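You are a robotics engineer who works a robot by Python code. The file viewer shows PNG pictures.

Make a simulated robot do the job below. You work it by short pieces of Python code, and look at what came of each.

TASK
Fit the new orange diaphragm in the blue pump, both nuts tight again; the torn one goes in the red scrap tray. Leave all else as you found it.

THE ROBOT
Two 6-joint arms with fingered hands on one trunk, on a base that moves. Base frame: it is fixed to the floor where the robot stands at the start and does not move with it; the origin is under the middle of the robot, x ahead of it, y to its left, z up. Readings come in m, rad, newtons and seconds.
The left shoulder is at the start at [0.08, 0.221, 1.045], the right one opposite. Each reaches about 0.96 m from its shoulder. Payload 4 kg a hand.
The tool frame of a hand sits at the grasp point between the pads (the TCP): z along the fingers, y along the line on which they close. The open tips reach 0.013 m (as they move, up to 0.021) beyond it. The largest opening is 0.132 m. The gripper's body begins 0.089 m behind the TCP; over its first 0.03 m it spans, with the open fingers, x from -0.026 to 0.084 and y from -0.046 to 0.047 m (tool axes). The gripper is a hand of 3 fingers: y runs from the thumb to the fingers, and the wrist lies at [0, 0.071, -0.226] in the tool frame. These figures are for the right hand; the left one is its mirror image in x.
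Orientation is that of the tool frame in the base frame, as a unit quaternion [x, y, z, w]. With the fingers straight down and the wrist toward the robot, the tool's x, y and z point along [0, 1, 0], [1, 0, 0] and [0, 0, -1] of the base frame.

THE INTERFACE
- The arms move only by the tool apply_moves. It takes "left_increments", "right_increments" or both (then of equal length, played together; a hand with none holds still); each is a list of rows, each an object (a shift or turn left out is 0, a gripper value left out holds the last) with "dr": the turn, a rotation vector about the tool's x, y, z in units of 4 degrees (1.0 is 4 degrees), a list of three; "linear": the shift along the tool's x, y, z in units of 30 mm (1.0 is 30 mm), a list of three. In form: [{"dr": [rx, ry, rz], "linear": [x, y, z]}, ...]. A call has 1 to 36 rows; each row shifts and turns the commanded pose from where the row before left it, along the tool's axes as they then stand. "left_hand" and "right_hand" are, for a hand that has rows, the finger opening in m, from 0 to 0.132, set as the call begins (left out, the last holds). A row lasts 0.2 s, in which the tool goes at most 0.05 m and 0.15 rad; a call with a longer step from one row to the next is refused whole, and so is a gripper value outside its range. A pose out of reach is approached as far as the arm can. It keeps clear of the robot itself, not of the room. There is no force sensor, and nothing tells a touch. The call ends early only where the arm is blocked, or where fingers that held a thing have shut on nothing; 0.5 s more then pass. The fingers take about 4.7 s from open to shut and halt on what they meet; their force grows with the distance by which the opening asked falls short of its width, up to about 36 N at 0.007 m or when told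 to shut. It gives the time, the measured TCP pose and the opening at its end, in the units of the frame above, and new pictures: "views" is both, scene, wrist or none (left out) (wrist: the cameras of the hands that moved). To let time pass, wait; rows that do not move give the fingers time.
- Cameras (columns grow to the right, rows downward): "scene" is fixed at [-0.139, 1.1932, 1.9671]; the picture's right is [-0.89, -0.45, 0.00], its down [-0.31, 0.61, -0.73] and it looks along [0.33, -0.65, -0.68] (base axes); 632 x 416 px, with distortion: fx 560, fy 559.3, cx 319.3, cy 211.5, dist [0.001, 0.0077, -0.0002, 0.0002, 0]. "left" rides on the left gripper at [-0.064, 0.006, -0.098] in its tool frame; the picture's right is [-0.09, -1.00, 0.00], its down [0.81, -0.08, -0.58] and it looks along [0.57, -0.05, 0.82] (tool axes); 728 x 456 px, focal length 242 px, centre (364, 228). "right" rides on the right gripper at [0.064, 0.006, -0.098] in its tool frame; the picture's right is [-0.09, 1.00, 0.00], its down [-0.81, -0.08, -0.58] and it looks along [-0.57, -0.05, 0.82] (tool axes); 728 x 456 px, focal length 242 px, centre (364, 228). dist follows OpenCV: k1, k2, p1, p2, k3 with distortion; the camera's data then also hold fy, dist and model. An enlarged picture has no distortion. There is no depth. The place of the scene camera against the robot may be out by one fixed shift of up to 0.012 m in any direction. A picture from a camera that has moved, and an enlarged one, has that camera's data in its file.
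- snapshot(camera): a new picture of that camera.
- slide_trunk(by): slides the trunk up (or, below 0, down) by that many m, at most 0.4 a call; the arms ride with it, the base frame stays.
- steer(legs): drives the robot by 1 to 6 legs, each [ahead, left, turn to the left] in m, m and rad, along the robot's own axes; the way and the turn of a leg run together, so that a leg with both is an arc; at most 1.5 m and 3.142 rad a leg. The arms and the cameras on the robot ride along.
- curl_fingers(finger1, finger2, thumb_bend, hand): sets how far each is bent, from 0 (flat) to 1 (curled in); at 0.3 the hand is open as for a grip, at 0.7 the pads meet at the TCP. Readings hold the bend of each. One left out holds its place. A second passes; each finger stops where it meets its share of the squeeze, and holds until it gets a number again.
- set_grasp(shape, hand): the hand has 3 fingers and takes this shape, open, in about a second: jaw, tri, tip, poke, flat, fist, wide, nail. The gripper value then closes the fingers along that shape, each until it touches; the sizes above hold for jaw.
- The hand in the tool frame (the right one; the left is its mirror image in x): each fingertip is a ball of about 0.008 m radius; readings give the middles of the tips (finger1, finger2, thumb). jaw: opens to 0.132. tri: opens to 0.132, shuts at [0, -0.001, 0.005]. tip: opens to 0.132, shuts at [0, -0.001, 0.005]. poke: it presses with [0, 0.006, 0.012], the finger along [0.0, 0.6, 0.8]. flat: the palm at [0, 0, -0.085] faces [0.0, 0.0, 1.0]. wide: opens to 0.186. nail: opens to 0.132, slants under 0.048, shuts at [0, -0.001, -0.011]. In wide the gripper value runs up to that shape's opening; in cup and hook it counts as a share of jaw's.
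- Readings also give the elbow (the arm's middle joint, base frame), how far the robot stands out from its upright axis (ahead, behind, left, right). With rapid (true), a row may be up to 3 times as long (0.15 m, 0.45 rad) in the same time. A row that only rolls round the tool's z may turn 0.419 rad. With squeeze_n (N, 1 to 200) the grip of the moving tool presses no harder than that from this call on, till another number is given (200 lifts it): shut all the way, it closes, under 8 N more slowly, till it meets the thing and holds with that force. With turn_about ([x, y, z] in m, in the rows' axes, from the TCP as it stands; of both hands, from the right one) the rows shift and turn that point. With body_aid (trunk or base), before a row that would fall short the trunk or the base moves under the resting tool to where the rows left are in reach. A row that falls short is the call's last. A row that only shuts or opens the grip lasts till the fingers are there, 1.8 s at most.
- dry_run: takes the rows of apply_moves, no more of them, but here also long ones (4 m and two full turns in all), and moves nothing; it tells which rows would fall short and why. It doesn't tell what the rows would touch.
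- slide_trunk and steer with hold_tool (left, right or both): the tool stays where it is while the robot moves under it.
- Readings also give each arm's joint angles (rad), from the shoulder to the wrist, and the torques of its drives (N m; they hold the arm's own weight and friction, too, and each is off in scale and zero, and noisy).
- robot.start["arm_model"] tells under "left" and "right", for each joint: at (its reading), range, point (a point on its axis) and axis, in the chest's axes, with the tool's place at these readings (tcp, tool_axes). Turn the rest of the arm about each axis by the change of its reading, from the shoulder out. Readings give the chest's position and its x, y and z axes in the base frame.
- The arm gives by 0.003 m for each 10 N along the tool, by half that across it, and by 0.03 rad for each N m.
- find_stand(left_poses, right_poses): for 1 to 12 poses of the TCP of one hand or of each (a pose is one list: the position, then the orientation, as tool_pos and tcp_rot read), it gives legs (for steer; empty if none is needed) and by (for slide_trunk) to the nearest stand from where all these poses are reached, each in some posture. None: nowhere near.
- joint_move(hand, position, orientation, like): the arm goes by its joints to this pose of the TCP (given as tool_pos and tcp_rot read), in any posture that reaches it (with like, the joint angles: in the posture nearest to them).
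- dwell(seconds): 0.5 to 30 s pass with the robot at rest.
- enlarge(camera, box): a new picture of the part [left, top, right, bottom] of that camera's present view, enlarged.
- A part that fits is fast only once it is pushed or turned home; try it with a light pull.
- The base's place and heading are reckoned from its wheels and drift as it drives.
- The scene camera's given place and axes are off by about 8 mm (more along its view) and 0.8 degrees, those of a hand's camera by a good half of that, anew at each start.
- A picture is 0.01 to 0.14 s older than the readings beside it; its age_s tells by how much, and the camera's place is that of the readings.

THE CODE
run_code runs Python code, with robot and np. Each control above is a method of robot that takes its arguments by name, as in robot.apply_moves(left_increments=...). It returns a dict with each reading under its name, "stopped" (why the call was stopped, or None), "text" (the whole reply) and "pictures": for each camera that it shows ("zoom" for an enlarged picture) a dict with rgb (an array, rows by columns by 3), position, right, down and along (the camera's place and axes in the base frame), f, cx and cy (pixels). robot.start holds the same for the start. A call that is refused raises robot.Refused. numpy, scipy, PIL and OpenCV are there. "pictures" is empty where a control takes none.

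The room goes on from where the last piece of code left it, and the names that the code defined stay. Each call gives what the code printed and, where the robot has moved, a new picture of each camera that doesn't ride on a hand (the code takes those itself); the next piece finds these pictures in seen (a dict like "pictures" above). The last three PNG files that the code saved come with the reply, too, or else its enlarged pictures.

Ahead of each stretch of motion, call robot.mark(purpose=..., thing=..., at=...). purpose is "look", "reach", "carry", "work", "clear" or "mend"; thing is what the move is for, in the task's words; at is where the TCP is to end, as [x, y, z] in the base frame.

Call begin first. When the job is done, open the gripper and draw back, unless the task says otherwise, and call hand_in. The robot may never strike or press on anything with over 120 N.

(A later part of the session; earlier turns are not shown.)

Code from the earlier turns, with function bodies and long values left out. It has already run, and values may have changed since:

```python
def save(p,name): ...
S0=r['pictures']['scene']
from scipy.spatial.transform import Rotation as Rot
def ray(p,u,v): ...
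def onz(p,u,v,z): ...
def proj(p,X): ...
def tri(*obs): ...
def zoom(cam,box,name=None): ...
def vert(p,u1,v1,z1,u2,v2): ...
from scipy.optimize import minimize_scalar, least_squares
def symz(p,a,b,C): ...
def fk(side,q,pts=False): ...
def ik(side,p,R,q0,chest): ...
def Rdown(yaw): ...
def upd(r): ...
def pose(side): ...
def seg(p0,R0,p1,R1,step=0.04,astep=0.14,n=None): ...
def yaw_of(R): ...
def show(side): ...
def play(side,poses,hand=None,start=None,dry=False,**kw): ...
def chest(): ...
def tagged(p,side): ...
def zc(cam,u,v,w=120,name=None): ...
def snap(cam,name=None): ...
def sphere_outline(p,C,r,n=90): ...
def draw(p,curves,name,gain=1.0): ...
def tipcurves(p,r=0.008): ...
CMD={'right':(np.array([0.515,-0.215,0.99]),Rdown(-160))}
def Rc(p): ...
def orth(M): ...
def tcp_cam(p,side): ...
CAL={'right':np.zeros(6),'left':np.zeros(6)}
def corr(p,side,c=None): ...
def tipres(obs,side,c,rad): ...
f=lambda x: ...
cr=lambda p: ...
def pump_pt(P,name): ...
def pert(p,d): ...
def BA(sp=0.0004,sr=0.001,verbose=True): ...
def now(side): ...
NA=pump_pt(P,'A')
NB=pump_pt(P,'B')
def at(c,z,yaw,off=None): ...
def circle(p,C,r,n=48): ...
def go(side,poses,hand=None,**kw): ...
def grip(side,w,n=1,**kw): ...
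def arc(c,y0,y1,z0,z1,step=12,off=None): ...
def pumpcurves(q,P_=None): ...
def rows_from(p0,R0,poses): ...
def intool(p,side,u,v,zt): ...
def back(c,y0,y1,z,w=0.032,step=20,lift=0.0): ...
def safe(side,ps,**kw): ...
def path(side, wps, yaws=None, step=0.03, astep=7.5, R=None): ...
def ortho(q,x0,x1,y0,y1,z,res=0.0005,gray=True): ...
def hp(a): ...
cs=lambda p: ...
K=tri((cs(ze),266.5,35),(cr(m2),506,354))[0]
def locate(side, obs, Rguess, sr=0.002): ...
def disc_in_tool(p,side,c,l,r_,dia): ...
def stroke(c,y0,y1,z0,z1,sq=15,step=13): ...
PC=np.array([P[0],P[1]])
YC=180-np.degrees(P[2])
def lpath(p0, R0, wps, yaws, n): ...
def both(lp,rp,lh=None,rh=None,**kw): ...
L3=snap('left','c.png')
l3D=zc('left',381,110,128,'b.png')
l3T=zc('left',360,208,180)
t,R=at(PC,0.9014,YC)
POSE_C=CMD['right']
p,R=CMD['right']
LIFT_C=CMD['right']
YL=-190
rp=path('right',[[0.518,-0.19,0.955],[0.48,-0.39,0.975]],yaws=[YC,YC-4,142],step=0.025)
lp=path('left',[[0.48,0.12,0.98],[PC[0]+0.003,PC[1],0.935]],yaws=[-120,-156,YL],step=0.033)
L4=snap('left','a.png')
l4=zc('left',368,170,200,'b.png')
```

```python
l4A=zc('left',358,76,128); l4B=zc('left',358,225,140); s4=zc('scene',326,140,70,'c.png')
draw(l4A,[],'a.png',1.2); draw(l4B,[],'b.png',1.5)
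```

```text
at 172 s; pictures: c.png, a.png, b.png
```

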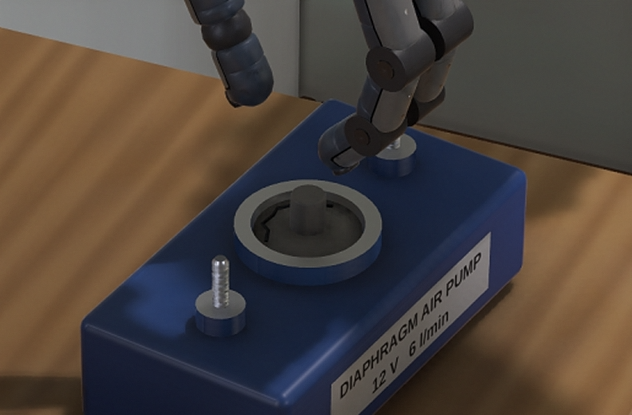

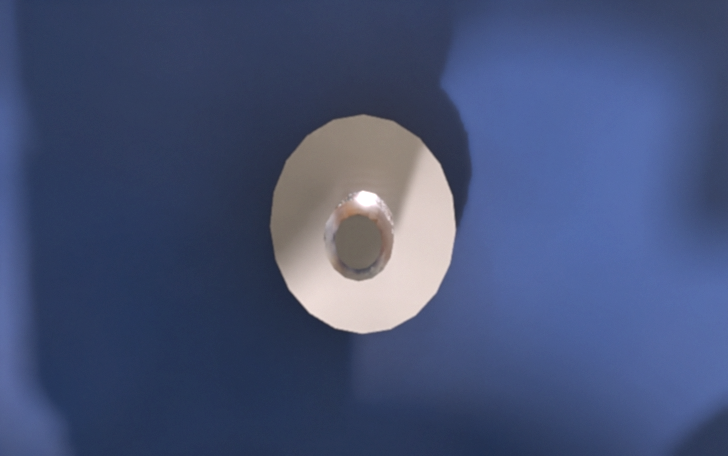

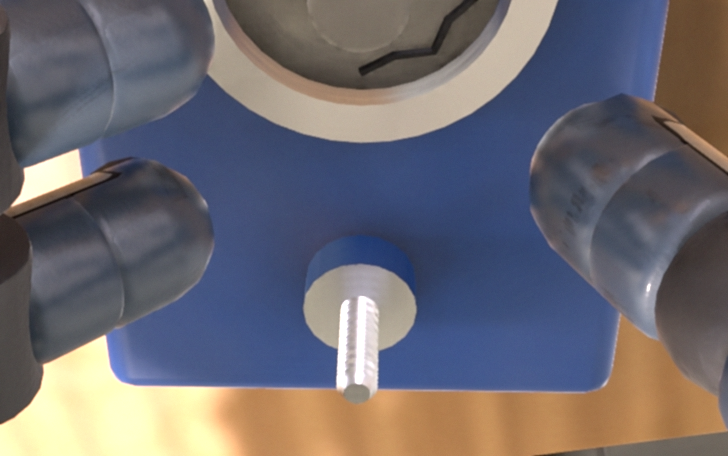

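```python
tipL=[(l3T,[-0.012,0.0239,0.005],[(180,82),(210,90),(230,112),(239,145),(236,172),(220,197)]),
(l3T,[0.012,0.0239,0.005],[(180,241),(212,252),(232,277),(238,305),(230,333),(208,353)]),
(l3T,[0,-0.0246,0.0038],[(555,192),(520,204),(495,228),(485,262),(490,292),(505,313)])]
ringo=[(327,98),(185,232),(467,240),(325,367),(240,125),(420,135),(430,325),(230,330)]
ringi=[(327,134),(216,235),(435,238),(325,341)]
def fL(x):
    c=x[:6];rad=x[6:8];V4_=x[8:14];V3_=x[14:20];zb,zs_,ro,ri,zk=x[20:25];out=[]
    q=lambda p:pert(corr(p,'left',c),V4_)
    for p,X,uv in ((l4A,[*NA[:2],zs_],(357.5,242)),(l4A,[*NA[:2],zb],(363,228.5)),(l4B,[*NB[:2],zs_],(356.5,394)),(l4B,[*NB[:2],zb],(360,310)),(l4,[*PC,zk],(325,274))):
        out+=list((proj(q(p),X)-uv)/1.5)
    for pts,rr in ((ringo[:4],ro),(ringi,ri)):
        out+=[(np.linalg.norm(onz(q(l4),u,v,zb)[:2]-PC)-rr)/0.0003 for u,v in pts]
    for X,uv in (([*NA[:2],zs_],(220,258)),([*NA[:2],zb],(221,303)),([*PC,zb],(308,223)),([*PC,zk],(308.5,195))):
        out+=list((proj(cs(s4),X)-uv)/1.5)
    t,R=tcp_cam(L4,'left')
    for tt,uv in (([0,-0.0246,0.0038],(250,84)),([-0.012,0.0239,0.005],(341,150))):
        out+=list((proj(cs(s4),t+V4_[:3]+R@tt)-uv)/3)
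    out+=list((proj(pert(corr(l3D,'left',c),V3_),K)-(372,248))/12)
    return np.r_[out,tipres(tipL,'left',c,rad)/0.001,c[:3]/0.004,c[3:]/0.006,(rad-[0.0084,0.0082])/0.0002,V4_/([0.0007]*3+[0.002]*3),V3_/([0.0007]*3+[0.002]*3)]
s=least_squares(fL,np.r_[np.zeros(6),0.008,0.008,np.zeros(12),0.88,0.899,0.027,0.021,0.892],x_scale=0.001); sd=np.sqrt(np.diag(np.linalg.inv(s.jac.T@s.jac)))
print(2*s.cost,s.fun[:32].round(1)); print('cal',s.x[:8],sd[:6]); print(s.x[8:14],s.x[14:20]); print('zb,zs,ro,ri,zk',s.x[20:])
CAL['left']=s.x[:6]; cl=lambda p:corr(p,'left'); zb,zst,ro,ri,zk=s.x[20:25]
tL=tcp_cam(L4,'left')[0]+s.x[8:11]+np.cross(s.x[11:14],tcp_cam(L4,'left')[0]-L4['position']); print(tL,CMD['left'][0])
q=pert(cl(l4),s.x[8:14]); print('knob',onz(q,325,274,zk),np.linalg.norm(onz(q,289,272,zk)-onz(q,361,274,zk)))
q=pert(cl(l3D),s.x[14:20]); print('new',onz(q,372,248,0.8415),np.linalg.norm(onz(q,259,232,0.826)-onz(q,475,225,0.826)))
q=cl(L3); print([tri((q,*a),(cs(S0),*b)) for a,b in (((517,126),(202,283)),((674,85),(166.5,317)),((514,207),(230,299)))],[onz(q,u,v,0.865) for u,v in ((517,126),(674,85),(640,180),(514,208))],[onz(cs(S0),u,v,0.865) for u,v in ((202,283),(230,299),(194,333),(166.5,316))])
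```

```text
15.619137747501382 [ 0.5  0.1 -0.2 -0.3  0.3  0.1 -0.2 -0.1 -0.5 -0.6  0.4 -0.6  0.2 -0.
  0.2  0.1  0.1 -0.3  0.2  0.1 -0.2  0.7  0.2 -0.  -0.1 -0.6 -0.2 -0.6
 -0.8 -1.   0.9  0.2]
cal [-0.0029 -0.0029 -0.0075 -0.0015  0.0006  0.0051  0.0084  0.0082] [0.0006 0.0006 0.0007 0.0043 0.0042 0.0023]
[-0.0008  0.0005 -0.0005  0.0004  0.0007 -0.0007] [ 0.0001  0.0002  0.      0.0004 -0.0003  0.0001]
zb,zs,ro,ri,zk [0.8792 0.8995 0.0271 0.021  0.892 ]
[ 0.5234 -0.1546  0.9336] [ 0.5246 -0.1543  0.935 ]
knob [ 0.5217 -0.1545  0.892 ] 0.013019385834382233
new [0.3883 0.4088 0.8415] 0.039692168442776746
[(array([0.486 , 0.5277, 0.8765]), [0.04152567788639626, 0.0415256778863963]), (array([0.5043, 0.6534, 0.876 ]), [0.03781023782787691, 0.037810237827876916]), (array([0.4882, 0.5065, 0.8676]), [0.03688108781401889, 0.03688108781401898])] [array([0.4462, 0.5185, 0.865 ]), array([0.4674, 0.6431, 0.865 ]), array([0.558 , 0.6319, 0.865 ]), array([0.5382, 0.5075, 0.865 ])] [array([0.5413, 0.5147, 0.865 ]), array([0.4492, 0.526 , 0.865 ]), array([0.4693, 0.6482, 0.865 ]), array([0.5577, 0.6377, 0.865 ])]
at 172 s; pictures: none, as the robot has not moved
```

```python
OFFD=np.array([0,0.0022,0]); TRAY=np.array([0.503,0.577]); ND=np.array([0.3883,0.4088])
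CMD['left']=(tL.copy(),CMD['left'][1])
t,R=at(PC,0.903,YL,OFFD)
robot.mark(purpose="reach",thing="torn diaphragm",at=[t[0],t[1],0.892])
r=safe('left',seg(*CMD['left'],t,R,n=5),hand=0.013)
l5=zc('left',360,200,200); draw(l5,[],'a.png',1.6); l5A=zc('left',358,76,128,'b.png'); s5=zc('scene',326,140,70,'c.png'); print(now('left')[0],t)
```

```text
left t 173.4 stop None p [ 0.5246 -0.1572  0.9046] yaw 169.9 z [ 0.0028 -0.0002 -1.    ] w 0.0126
   tips [[-0.0117, 0.0143, 0.0054], [0.0121, 0.014, 0.0046], [0.0, -0.0145, 0.0039]] q [-0.775, 0.475, 0.0, 0.787, -0.572, -0.737, -2.217] tau [-0.09, 19.77, 0.1, 4.63, -0.42, 0.29, -0.01]
[ 0.5236 -0.1547  0.9032] [ 0.5238 -0.1547  0.903 ]
at 173 s; pictures: scene, a.png, b.png, c.png
```

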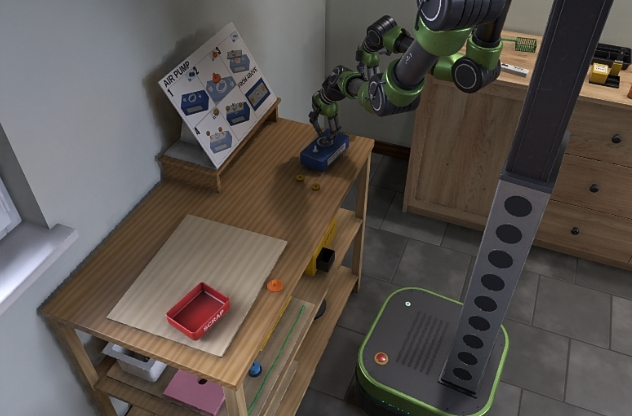

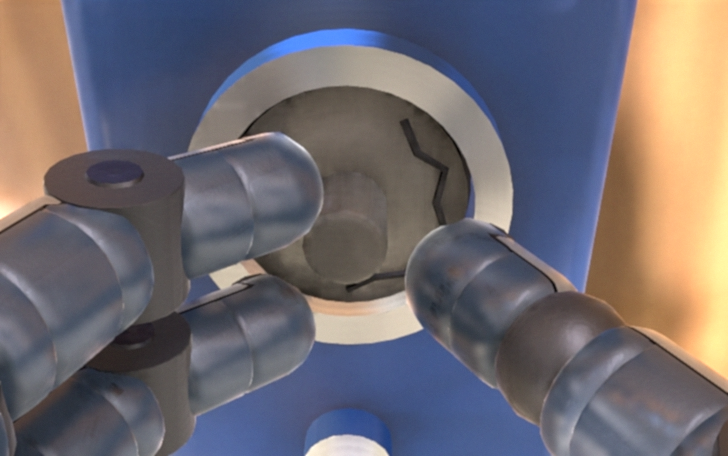

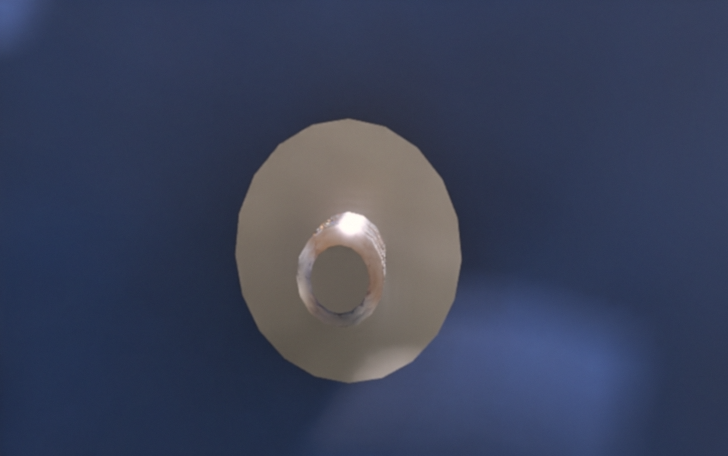

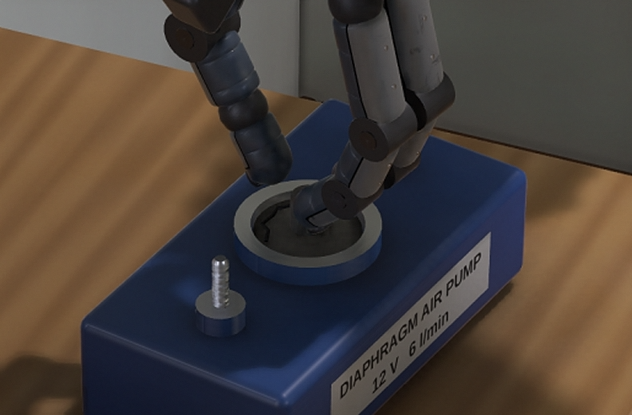

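```python
xx,res=locate('left',[(l5A,[*NA[:2],zst],(341,280)),(l5A,[*NA[:2],zb],(348.5,256.5)),(l5,[*PC,zk],(345,246.5))],Rdown(YL)); print(xx,res,intool(l5,'left',345,246.5,xx[2]-zk))
if np.linalg.norm(xx[:3]-CMD['left'][0])<0.003:
    CMD['left']=(xx[:3].copy(),CMD['left'][1])
    t,R=at(PC,0.892,YL,OFFD)
    r=safe('left',[(t+[0,0,0.008],R),(t+[0,0,0.003],R),(t,R)])
    l6o=zc('left',360,210,200); draw(l6o,[],'b.png',1.6)
    r=grip('left',0.0,squeeze_n=8)
    l6=zc('left',360,210,200); draw(l6,[],'a.png',1.6); l6A=zc('left',358,76,128); s5=zc('scene',326,140,70,'c.png'); POSE_D=CMD['left']
```

```text
[ 0.5242 -0.1541  0.9047 -0.0003 -0.0007 -0.0001] [-0.6 -0.1  0.7  0.2 -0.1 -0.  -0.1 -0.3 -0.1] [0.0006 0.0025 0.0126]
left t 174.6 stop None p [ 0.5235 -0.1569  0.8925] yaw 169.9 z [ 0.0028 -0.0002 -1.    ] w 0.0127
   tips [[-0.0117, 0.0143, 0.0054], [0.0121, 0.014, 0.0046], [0.0, -0.0145, 0.0039]] q [-0.775, 0.51, 0.0, 0.693, -0.611, -0.688, -2.166] tau [0.16, 18.74, 0.08, 3.88, -0.19, 0.3, 0.0]
left t 176.1 stop None p [ 0.5238 -0.1574  0.8923] yaw 169.9 z [ 0.0031  0.0026 -1.    ] w 0.003
   tips [[-0.0116, 0.0115, 0.0043], [0.0122, 0.006, 0.0045], [-0.0002, -0.0092, 0.0049]] q [-0.775, 0.51, 0.0, 0.693, -0.609, -0.689, -2.168] tau [0.32, 17.01, 0.03, 3.69, -0.18, -0.13, -0.1]
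at 176 s; pictures: scene, b.png, a.png, c.png
```

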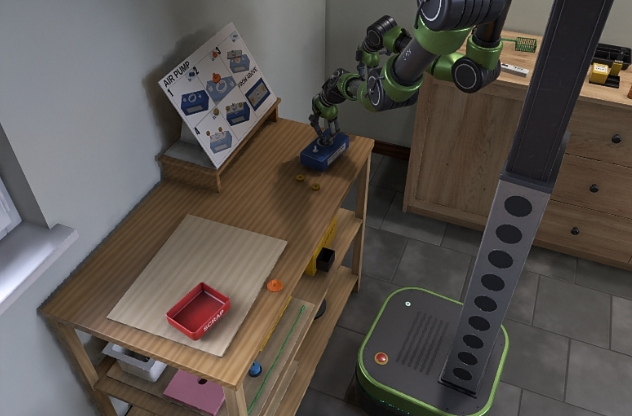

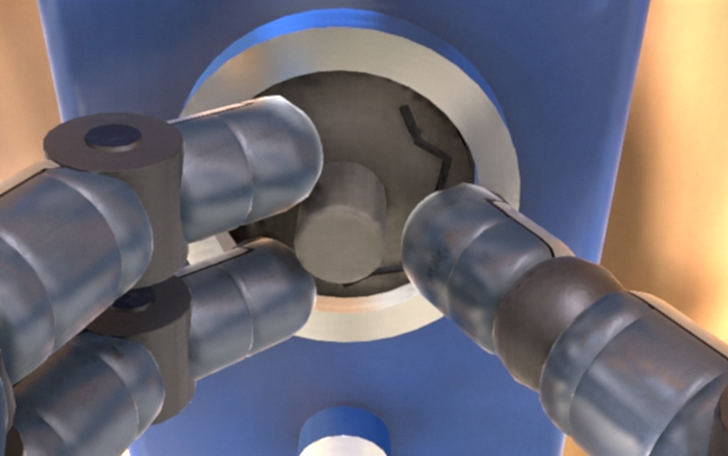

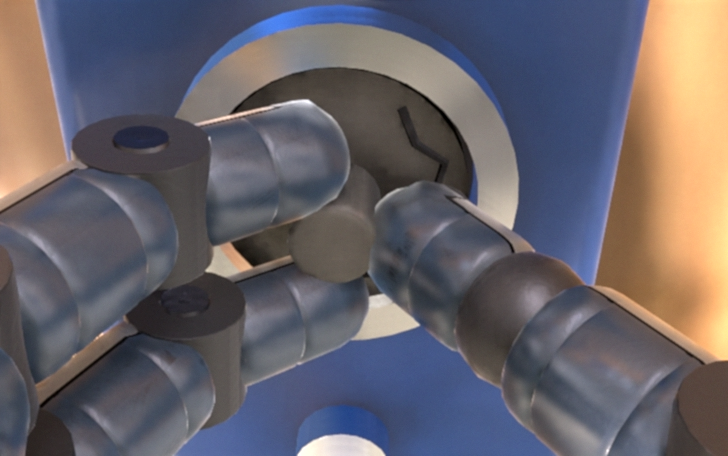

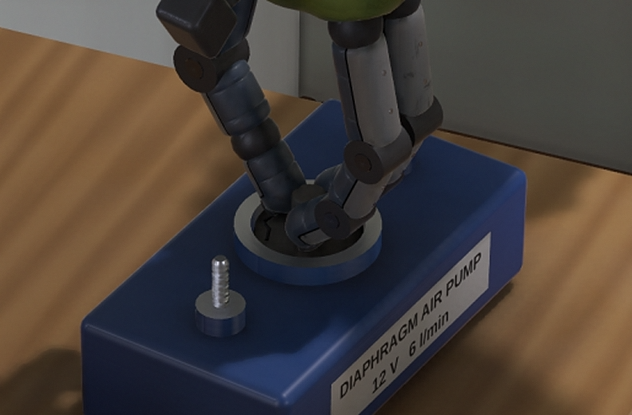

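```python
p,R=CMD['left']
robot.mark(purpose="carry",thing="torn diaphragm to the red scrap tray",at=[TRAY[0],TRAY[1],0.857])
r=safe('left',[(p+[0,0,d],R) for d in (0.003,0.008,0.016,0.026,0.036)])
l7=zc('left',360,210,200); draw(l7,[],'a.png',1.6); s5=zc('scene',326,135,70,'c.png')
```

```text
left t 177.5 stop None p [ 0.5229 -0.1574  0.9281] yaw 169.9 z [ 0.0031  0.0026 -1.    ] w 0.0022
   tips [[-0.0116, 0.0115, 0.0043], [0.0125, 0.0052, 0.0039], [-0.0003, -0.0087, 0.0031]] q [-0.775, 0.442, 0.0, 0.915, -0.522, -0.819, -2.286] tau [0.47, 18.79, 0.29, 4.98, -0.32, 0.2, -0.08]
at 177 s; pictures: scene, a.png, c.png
```

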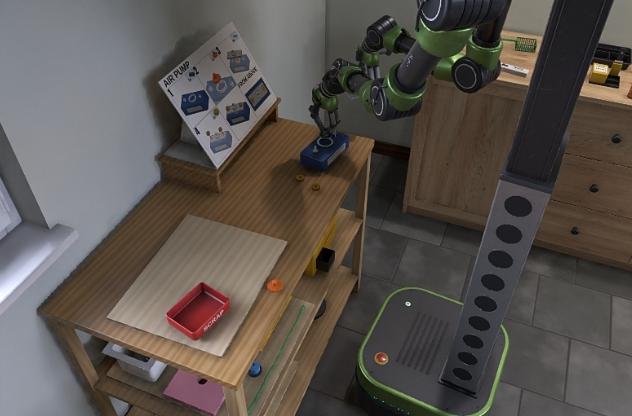

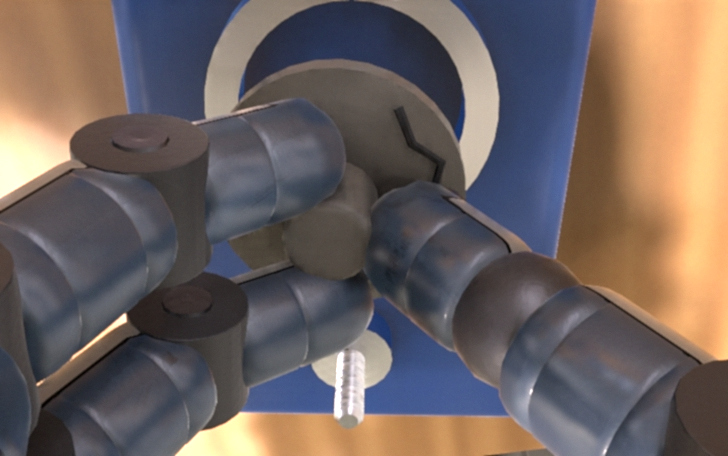

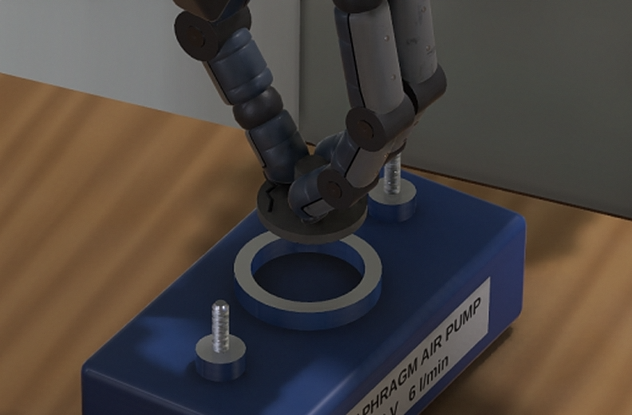

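```python
p,R=CMD['left']; YT=-125
e,Re=at(TRAY,0.856,YT,OFFD)
ps=path('left',[p+[-0.002,0.02,0.018],[0.49,0.2,0.95],e+[-0.002,-0.03,0.075],e+[0,0,0.035],e],yaws=[YL,YL+2,-155,YT-2,YT,YT],step=0.033)
print(len(ps)); r=safe('left',ps)
L8=snap('left','a.png'); s5=zc('scene',200,300,110,'c.png')
```

```text
27
left t 184.1 stop None p [0.5056 0.5775 0.8566] yaw -125.2 z [-0.0019  0.0006 -1.    ] w 0.0022
   tips [[-0.0116, 0.0115, 0.0043], [0.0125, 0.0052, 0.0039], [0.0001, -0.0074, 0.0029]] q [0.661, 0.428, 0.0, 0.71, -0.407, -0.496, -2.55] tau [-0.21, 17.68, -0.03, 4.59, -0.19, 0.29, -0.08]
at 184 s; pictures: scene, a.png, c.png
```

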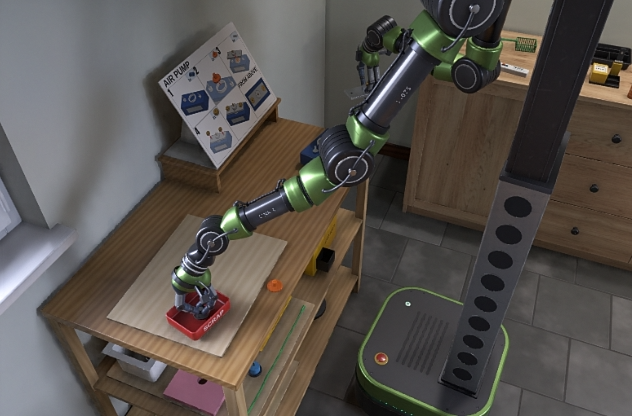

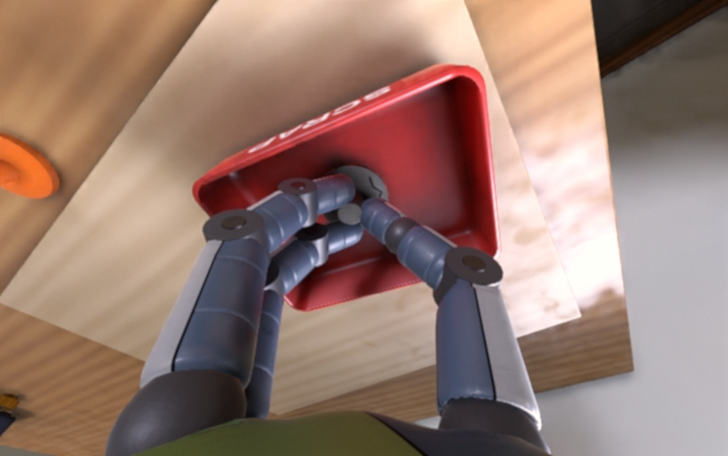

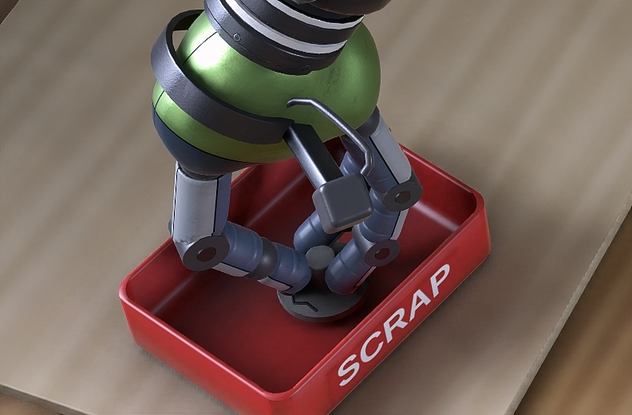

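```python
p,R=CMD['left']
robot.mark(purpose="clear",thing="torn diaphragm",at=(p+[0,0,0.045]).tolist())
r=go('left',[(p+[0,0,-0.001],R)]*2,hand=0.018)
e,Re=at(ND,0.858,YT,OFFD)
robot.mark(purpose="reach",thing="new orange diaphragm",at=[e[0],e[1],0.841])
r=safe('left',path('left',[p+[0,0,0.028],p+[-0.02,-0.03,0.05],e+[0.012,0.02,0.035],e],step=0.028))
l9=zc('left',360,200,200,'a.png'); s5=zc('scene',235,295,160,'c.png'); c4=zc('right',357,165,440,'b.png')
```

```text
left t 185.5 stop None p [0.5045 0.5768 0.8557] yaw -125.0 z [-0.0025 -0.0013 -1.    ] w 0.0179
   tips [[-0.012, 0.0173, 0.0051], [0.0125, 0.018, 0.005], [0.0007, -0.018, 0.0047]] q [0.661, 0.431, 0.0, 0.7, -0.412, -0.49, -2.543] tau [-0.07, 18.7, 0.12, 4.12, -0.3, 0.39, 0.0]
left t 189.3 stop None p [0.3904 0.4089 0.8583] yaw -125.2 z [-0.0019  0.0006 -1.    ] w 0.0177
   tips [[-0.012, 0.0173, 0.0051], [0.0121, 0.0164, 0.0047], [0.0007, -0.018, 0.0047]] q [0.452, -0.157, 0.0, 1.463, -0.485, -0.733, -2.367] tau [0.59, 5.9, 0.13, 4.93, -0.29, 0.25, -0.08]
at 189 s; pictures: scene, a.png, c.png, b.png
```

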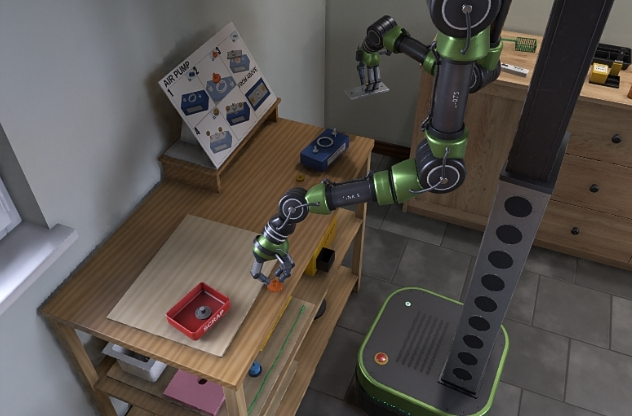

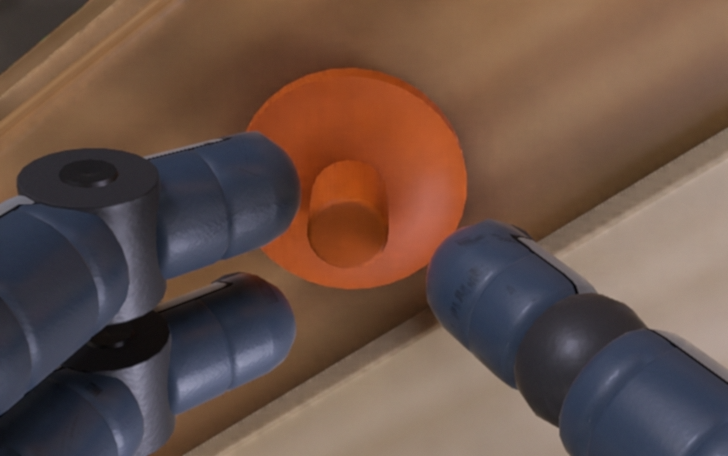

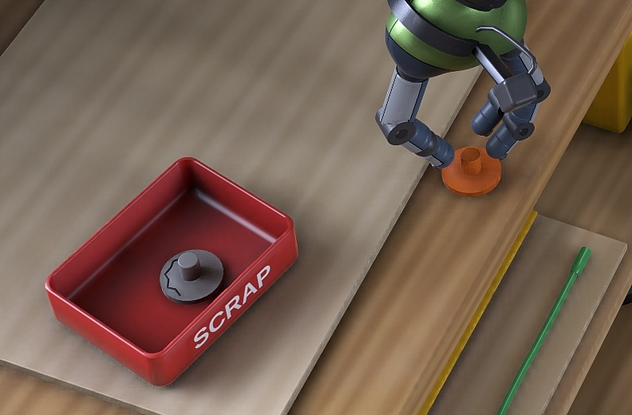

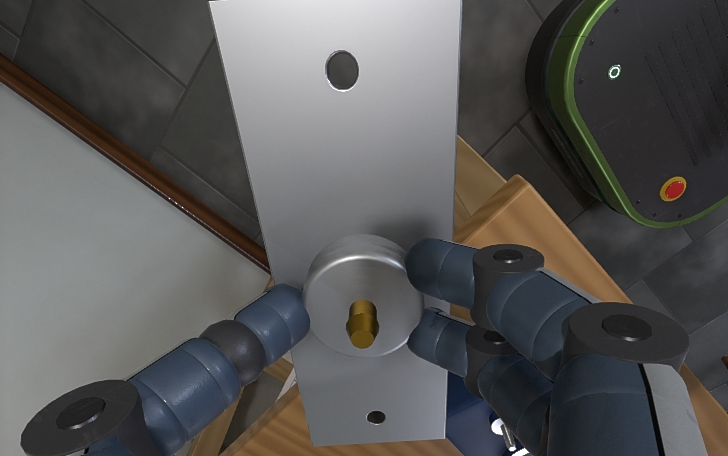

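```python
def circ_in_tool(p,side,pts,rad,x0=(0,0,0.02)):
    f=lambda x:[np.linalg.norm(intool(p,side,u,v,x[2])[:2]-x[:2])-rad for u,v in pts]
    s=least_squares(f,x0,x_scale=0.001); return s.x,(s.fun*1000).round(2)
d,res=circ_in_tool(l9,'left',[(467,190),(355,288),(350,75),(440,253),(270,257),(440,120),(270,108)],0.0199); print(d,res)
for zt in (0.015,0.0165,0.018): print(intool(l9,'left',348,236,zt))
print('old open',intool(l6o,'left',339,246,0.0),'shut',intool(l6,'left',333,244,0.0),'lifted',intool(l7,'left',328,241,0.0))
print('old disc',circ_in_tool(l6,'left',[(350,24),(518,185),(178,110),(470,75),(420,325),(240,52)],ro))
```

```text
[0.0007 0.002  0.0321] [ 0.04 -0.08  0.4   0.13  0.04 -0.34 -0.2 ]
[0.0001 0.0021 0.015 ]
[0.0009 0.0021 0.0165]
[0.0017 0.0021 0.018 ]
old open [-0.0008  0.003   0.    ] shut [-0.001   0.0039 -0.    ] lifted [-0.0014  0.0046  0.    ]
old disc (array([-0.001 ,  0.0032,  0.0128]), array([ 0.09, -0.12,  0.19,  0.15,  0.01, -0.32]))
at 189 s; pictures: none, as the robot has not moved
```

```python
p,R=CMD['left']; t=p+R@np.array([0.0008,0.0021-0.0028,0.0165])
robot.mark(purpose="reach",thing="new orange diaphragm",at=t.tolist())
r=safe('left',[(t+[0,0,0.009],R),(t+[0,0,0.003],R),(t,R)],hand=0.014)
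l10=zc('left',360,210,200,'a.png')
```

```text
left t 190.3 stop None p [0.3914 0.4081 0.8426] yaw -125.2 z [-0.0025 -0.0013 -1.    ] w 0.0137
   tips [[-0.0121, 0.0146, 0.0049], [0.0123, 0.0149, 0.0062], [-0.0007, -0.0165, 0.0043]] q [0.452, -0.138, 0.0, 1.395, -0.511, -0.691, -2.332] tau [0.16, 7.38, 0.06, 4.59, -0.41, 0.35, -0.02]
at 190 s; pictures: scene, a.png
```

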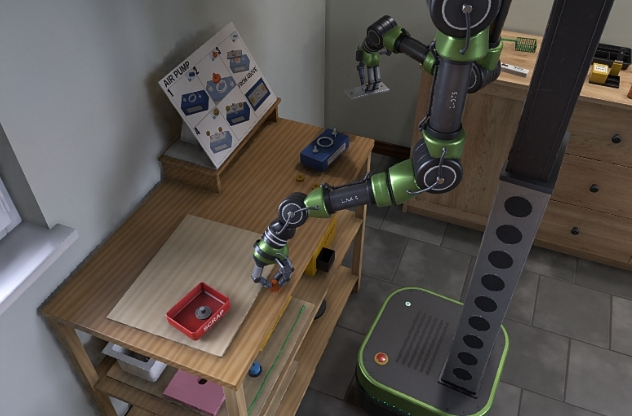

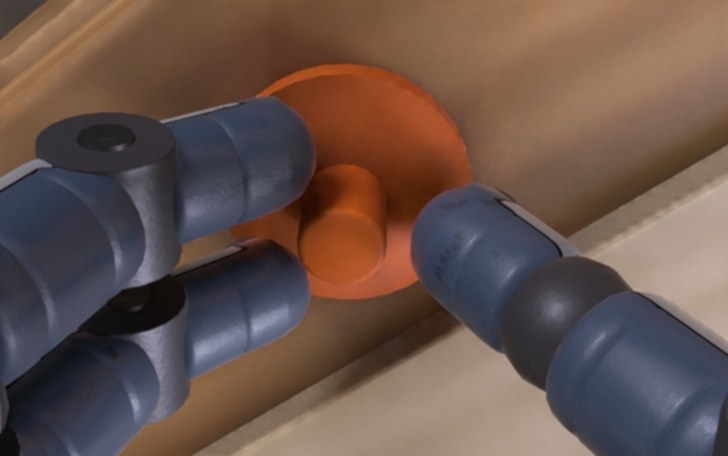

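```python
print(intool(l10,'left',341,249,0.0))
r=grip('left',0.0,squeeze_n=5)
l11=zc('left',360,210,200,'b.png')
p,R=CMD['left']
robot.mark(purpose="carry",thing="new orange diaphragm to the pump",at=[PC[0],PC[1],0.892])
r=safe('left',[(p+[0,0,d],R) for d in (0.004,0.012,0.022)])
l12=zc('left',360,210,200,'a.png'); s5=zc('scene',272,275,70,'c.png')
```

```text
[-0.0003  0.0027  0.    ]
left t 191.3 stop None p [0.3917 0.4081 0.8425] yaw -125.2 z [-0.0019  0.0006 -1.    ] w 0.0021
   tips [[-0.0121, 0.0092, 0.0052], [0.0124, 0.0084, 0.005], [0.0, -0.0105, 0.0034]] q [0.452, -0.138, 0.0, 1.395, -0.513, -0.689, -2.33] tau [0.17, 7.34, 0.03, 4.57, -0.38, 0.34, -0.04]
left t 192.7 stop None p [0.3915 0.4088 0.8644] yaw -125.0 z [-0.0019  0.0006 -1.    ] w 0.0024
   tips [[-0.0121, 0.0092, 0.0052], [0.0124, 0.0084, 0.005], [0.0002, -0.0109, 0.0042]] q [0.452, -0.162, 0.0, 1.487, -0.476, -0.75, -2.379] tau [0.48, 6.9, 0.16, 5.09, -0.27, 0.21, -0.07]
at 193 s; pictures: scene, b.png, a.png, c.png
```

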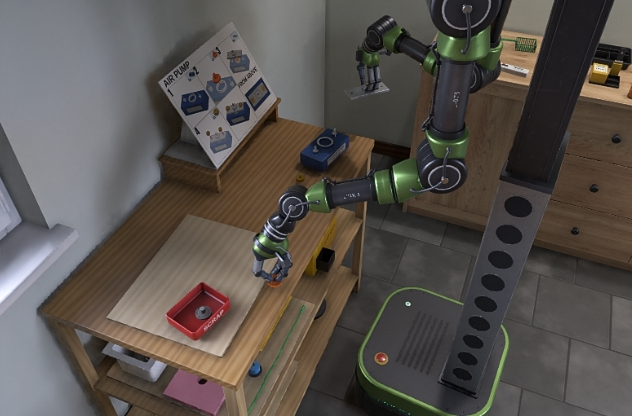

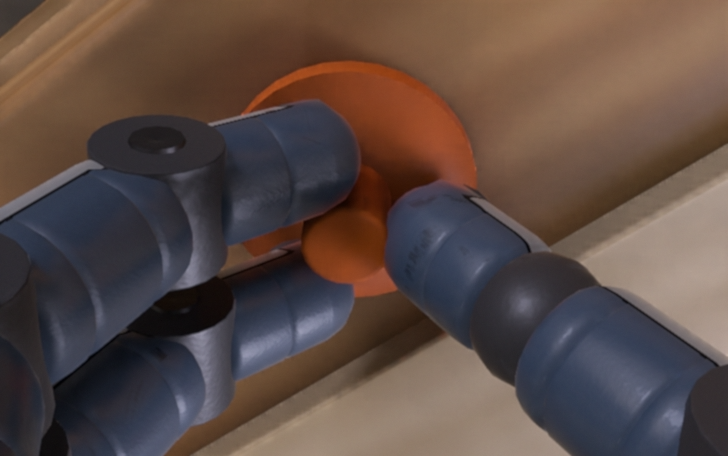

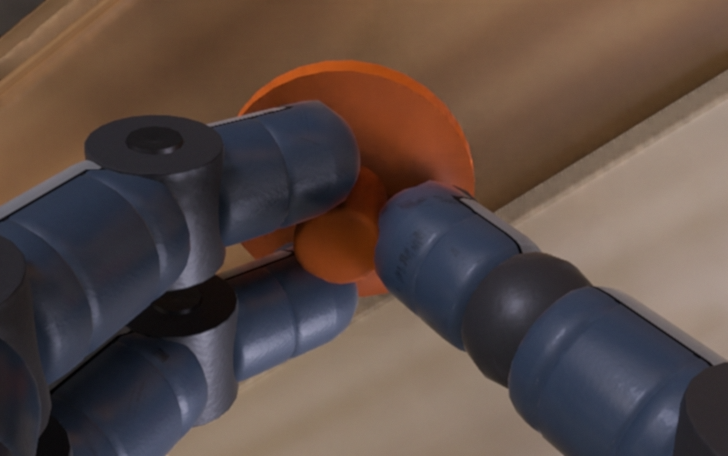

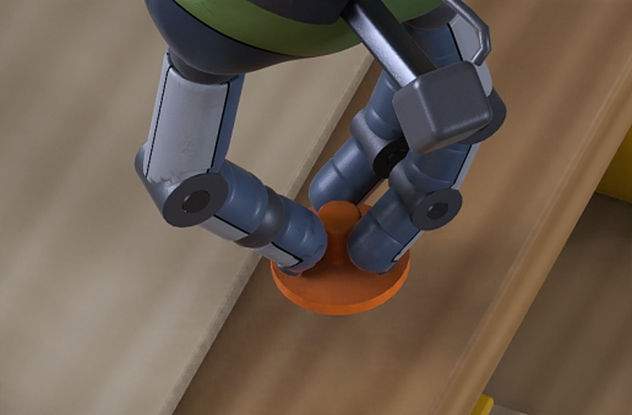

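```python
p,R=CMD['left']
e,Re=at(PC,0.908,YL,OFFD)
ps=path('left',[p+[0.01,-0.03,0.04],[0.47,0.12,0.945],e+[-0.003,0.025,0.034],e+[0,0,0.015],e],yaws=[YT,YT-4,-158,YL+2,YL,YL],step=0.03)
print(len(ps)); r=safe('left',ps)
l13=zc('left',360,200,160); draw(l13,[],'a.png',1.3); l13A=zc('left',358,76,128,'b.png'); s13=zc('scene',326,135,70,'c.png')
```

```text
23
left t 198.0 stop None p [ 0.5252 -0.1571  0.9077] yaw 169.9 z [-0.0013  0.0015 -1.    ] w 0.0024
   tips [[-0.0121, 0.0092, 0.0052], [0.0124, 0.0084, 0.005], [0.0002, -0.0109, 0.0042]] q [-0.775, 0.476, 0.0, 0.796, -0.562, -0.747, -2.229] tau [0.49, 20.06, 0.12, 4.66, -0.35, 0.31, -0.03]
at 198 s; pictures: scene, a.png, b.png, c.png
```

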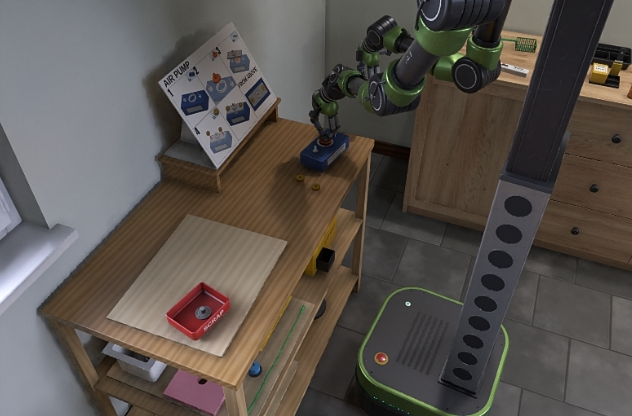

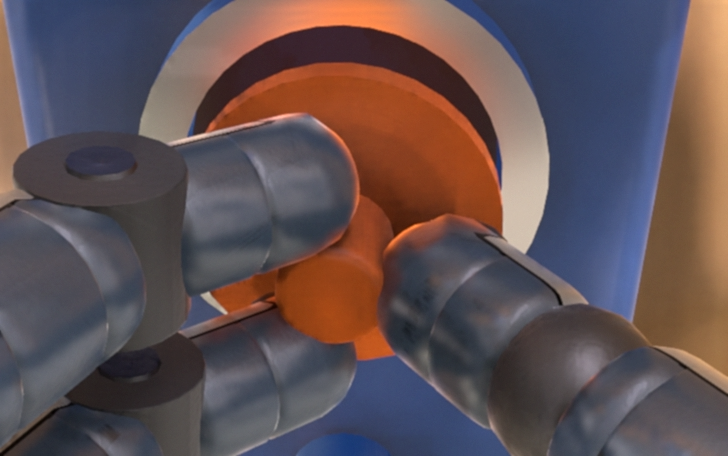

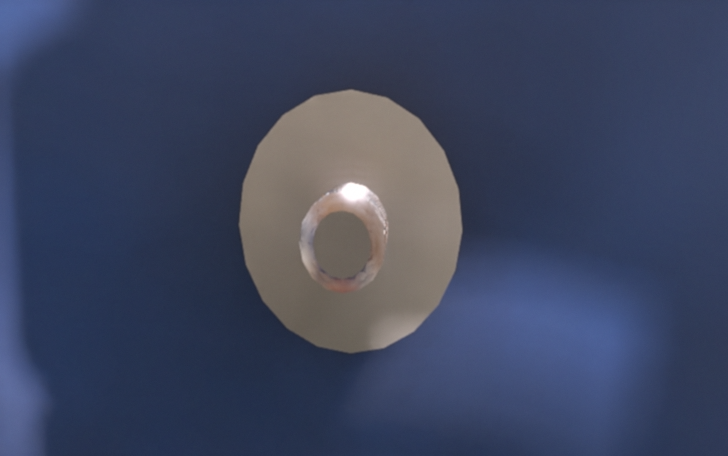

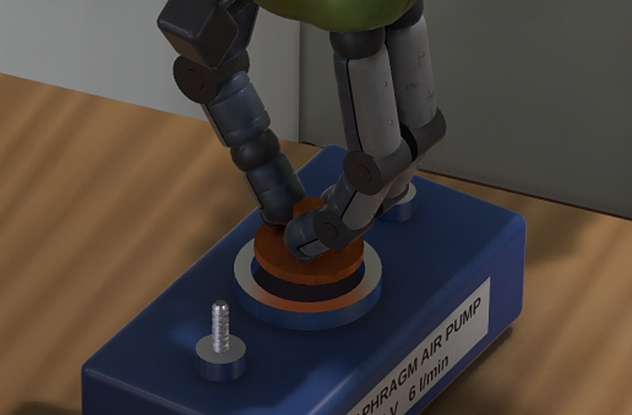

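```python
def ray_tool(p,side,u,v):
    q=corr(p,side); o,d=ray(q,u,v); return q['R'].T@(o-q['tcp']),q['R'].T@d
def fit_diaph(p,rim,knob):
    def f(x):
        n=Rot.from_rotvec([x[3],x[4],0]).apply([0,0,1.]);out=[]
        for u,v in rim:
            o,d=ray_tool(p,'left',u,v); X=o+d*((x[:3]-o)@n)/(d@n); out.append(np.linalg.norm(X-x[:3])-0.0199)
        o,d=ray_tool(p,'left',*knob); out+=list(np.cross(x[:3]-0.0158*n-o,d))
        return np.array(out)*1000
    s=least_squares(f,[0,0.002,0.016,0,0],x_scale=0.001); return s.x,s.fun.round(2)
print(fit_diaph(l13,[(340,78),(420,97),(470,145),(502,215),(380,357),(355,359),(218,300),(210,132),(260,95)],(328,296)))
print(fit_diaph(l10,[(340,76),(420,100),(471,175),(410,287),(350,299),(315,295),(232,232),(275,92)],(341,249)))
print(circ_in_tool(l13,'left',[(340,27),(501,170),(195,125),(440,60),(240,58)],ri),circ_in_tool(l13,'left',[(549,170),(140,125),(532,245),(203,295),(480,30)],ro))
xx,res=locate('left',[(l13A,[*NA[:2],zst],(342.5,244.5)),(l13A,[*NA[:2],zb],(351,227))],Rdown(YL)); print(xx,res,CMD['left'][0],now('left')[0])
print(circ_in_tool(l13A,'left',[(351,89),(239,222),(463,228),(351,353)],0.009,(-.058,0,0.03)),circ_in_tool(l5A,'left',[(348,118),(235,255),(462,258),(349,383)],0.009,(-.058,0,0.03)))
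```

```text
(array([-0.    ,  0.0025,  0.0169,  0.0627, -0.0057]), array([-0.1 ,  0.24, -0.29,  0.21,  0.01, -0.05,  0.04,  0.13, -0.15,
       -0.02, -0.08,  0.01]))
(array([0.0007, 0.0024, 0.017 , 0.0221, 0.0063]), array([-0.06, -0.13,  0.  ,  0.16, -0.13, -0.02,  0.05,  0.15,  0.08,
       -0.06, -0.05]))
(array([-0.0005,  0.0026,  0.0296]), array([-0.03,  0.07, -0.16, -0.13,  0.24])) (array([-0.0009,  0.0026,  0.028 ]), array([ 0.04,  0.3 ,  0.21, -0.29, -0.27]))
[ 0.524  -0.1559  0.9089  0.      0.      0.    ] [ 0.  0. -0. -0.  0.  0.  0.] [ 0.5238 -0.1547  0.908 ] [ 0.5228 -0.1571  0.9072]
(array([-0.0597,  0.0064,  0.0255]), array([-0.01,  0.01,  0.01, -0.01])) (array([-0.0579,  0.0063,  0.0224]), array([-0.01,  0.01,  0.01, -0.01]))
at 198 s; pictures: none, as the robot has not moved
```

```python
p,R=CMD['left']; t=p+R@np.array([-0.0005,0.0003,0.0153])
robot.mark(purpose="carry",thing="new orange diaphragm into its seat",at=t.tolist())
r=safe('left',[(t+[0,0,d],R) for d in (0.012,0.008,0.005,0.002,0.0)])
l14=zc('left',360,200,180); draw(l14,[],'a.png',1.3); s14=zc('scene',326,135,70,'c.png')
```

```text
left t 199.3 stop None p [ 0.5245 -0.1577  0.8924] yaw 169.6 z [-0.0013  0.0015 -1.    ] w 0.0026
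   tips [[-0.0121, 0.0092, 0.0052], [0.0125, 0.0072, 0.0049], [0.0002, -0.0109, 0.0042]] q [-0.775, 0.51, 0.0, 0.695, -0.602, -0.689, -2.176] tau [-0.03, 17.86, 0.06, 4.41, -0.26, 0.23, 0.01]
at 199 s; pictures: scene, a.png, c.png
```

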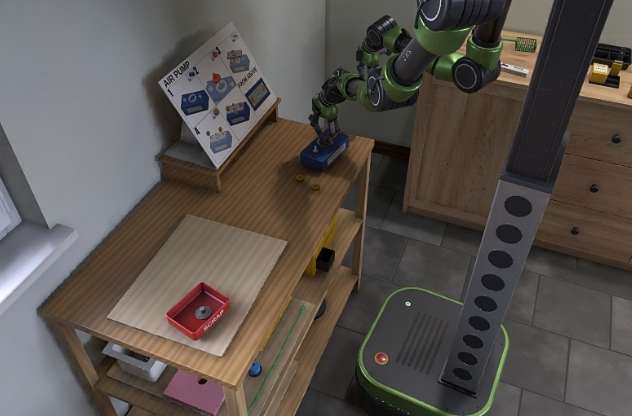

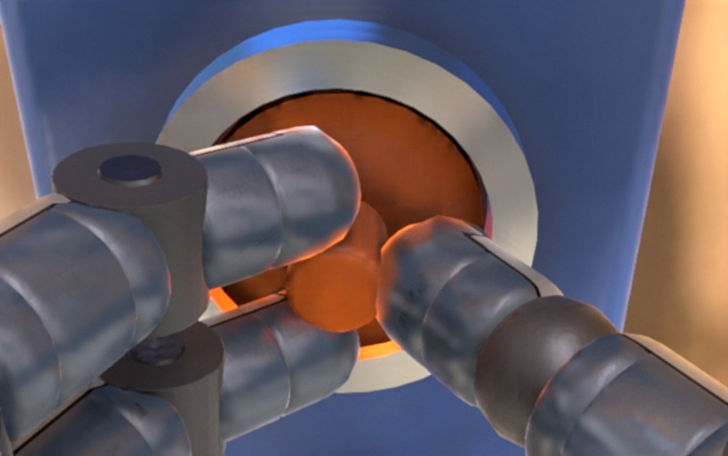

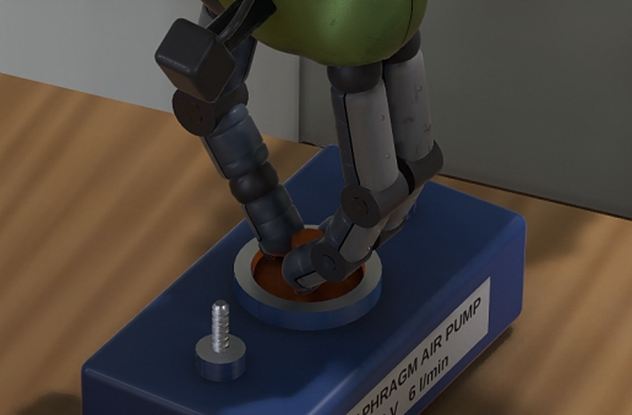

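```python
p,R=CMD['left']
robot.mark(purpose="work",thing="press the new diaphragm home",at=(p-[0,0,0.0012]).tolist())
r=safe('left',[(p-[0,0,0.0012],R)])
robot.mark(purpose="clear",thing="new orange diaphragm",at=(p+[0,0,0.04]).tolist())
r=go('left',[CMD['left']]+[(p+[0,0,d],R) for d in (0.003,0.010,0.022,0.034,0.041)],hand=0.013)
l15=zc('left',368,170,200); draw(l15,[],'a.png',1.3); s15=zc('scene',326,140,70,'c.png')
```

```text
left t 199.8 stop None p [ 0.5241 -0.1577  0.8921] yaw 169.6 z [-0.0015 -0.0013 -1.    ] w 0.0027
   tips [[-0.0121, 0.0092, 0.0052], [0.0125, 0.0072, 0.0049], [0.0002, -0.0109, 0.0042]] q [-0.775, 0.51, 0.0, 0.695, -0.604, -0.688, -2.173] tau [-0.36, 17.37, 0.13, 3.26, -0.15, 0.17, 0.05]
left t 202.0 stop None p [ 0.5239 -0.1568  0.9321] yaw 169.6 z [-0.0013  0.0015 -1.    ] w 0.0127
   tips [[-0.0121, 0.0143, 0.0052], [0.0113, 0.0152, 0.0055], [-0.0003, -0.0148, 0.0037]] q [-0.773, 0.435, 0.0, 0.941, -0.508, -0.836, -2.307] tau [-0.16, 19.39, 0.0, 4.8, -0.33, 0.2, -0.07]
at 202 s; pictures: scene, a.png, c.png
```

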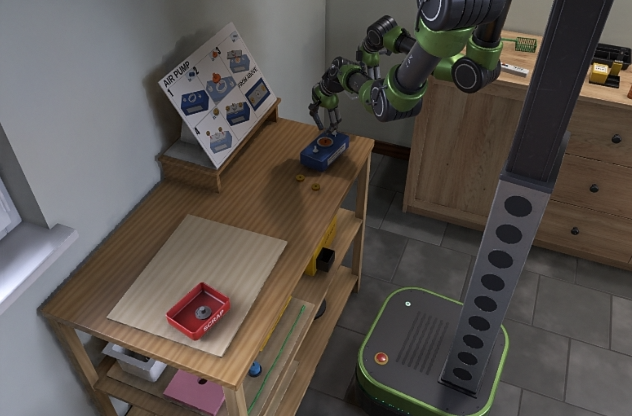

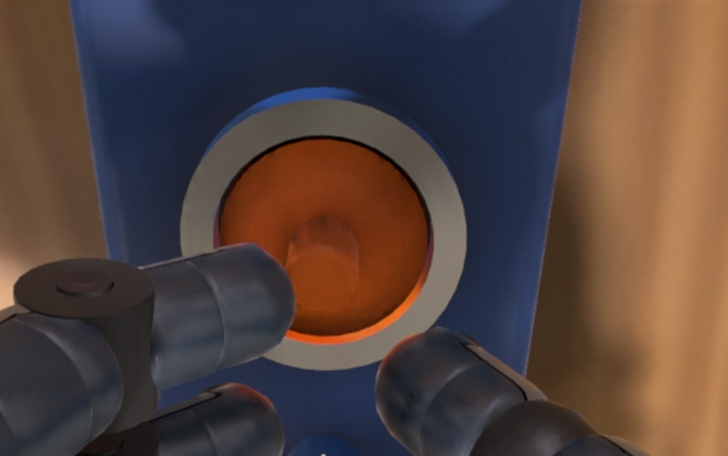

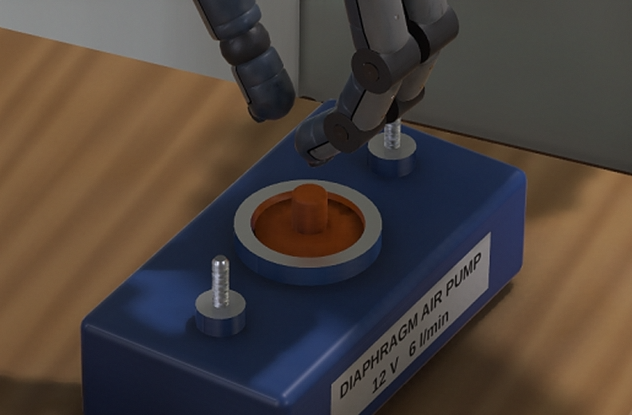

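```python
p,R=CMD['left']
lp=path('left',[p+[-0.003,0.03,0.012],[0.48,0.12,0.945],[0.43,0.36,0.92]],yaws=[YL,YL+3,-160,-130],step=0.036)
e=LIFT_C[0]-[0,0,0.006]
rp=[CMD['right']]*3+path('right',[[0.517,-0.2,0.96],e+[0,-0.004,0.016],e],yaws=[142,YC-5,YC,YC],step=0.02)
robot.mark(purpose="carry",thing="cover back on the pump",at=POSE_C[0].tolist())
r=both(lp,rp)
c5=zc('right',357,165,440,'a.png'); c5b=zc('right',345,70,140,'b.png'); c5c=zc('right',365,290,140); s16=zc('scene',326,135,70,'c.png'); print(now('right')[0],CMD['right'][0])
```

```text
left t 207.0 stop None p [0.4299 0.3582 0.9203] yaw -130.0 z [-0.0005  0.0044 -1.    ] w 0.0127
   tips [[-0.0121, 0.0143, 0.0052], [0.0113, 0.0152, 0.0055], [-0.0003, -0.0148, 0.0037]] q [0.264, -0.166, 0.0, 1.662, -0.473, -0.948, -2.363] tau [-0.33, 6.98, 0.23, 5.31, -0.39, 0.22, -0.03]
right t 207.0 stop None p [ 0.5223 -0.1577  0.9284] yaw 173.8 z [-0.0027  0.003  -1.    ] w 0.0303
   tips [[0.012, 0.0229, 0.0044], [-0.0118, 0.0217, 0.0042], [0.0007, -0.0235, 0.0045]] q [-0.188, -0.002, 0.0, 1.52, -0.25, -0.855, -2.744] tau [1.57, 10.58, -1.27, 6.38, -0.27, 0.78, -0.13]
[ 0.5223 -0.1569  0.929 ] [ 0.5224 -0.1544  0.9274]
at 207 s; pictures: scene, a.png, b.png, c.png
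```

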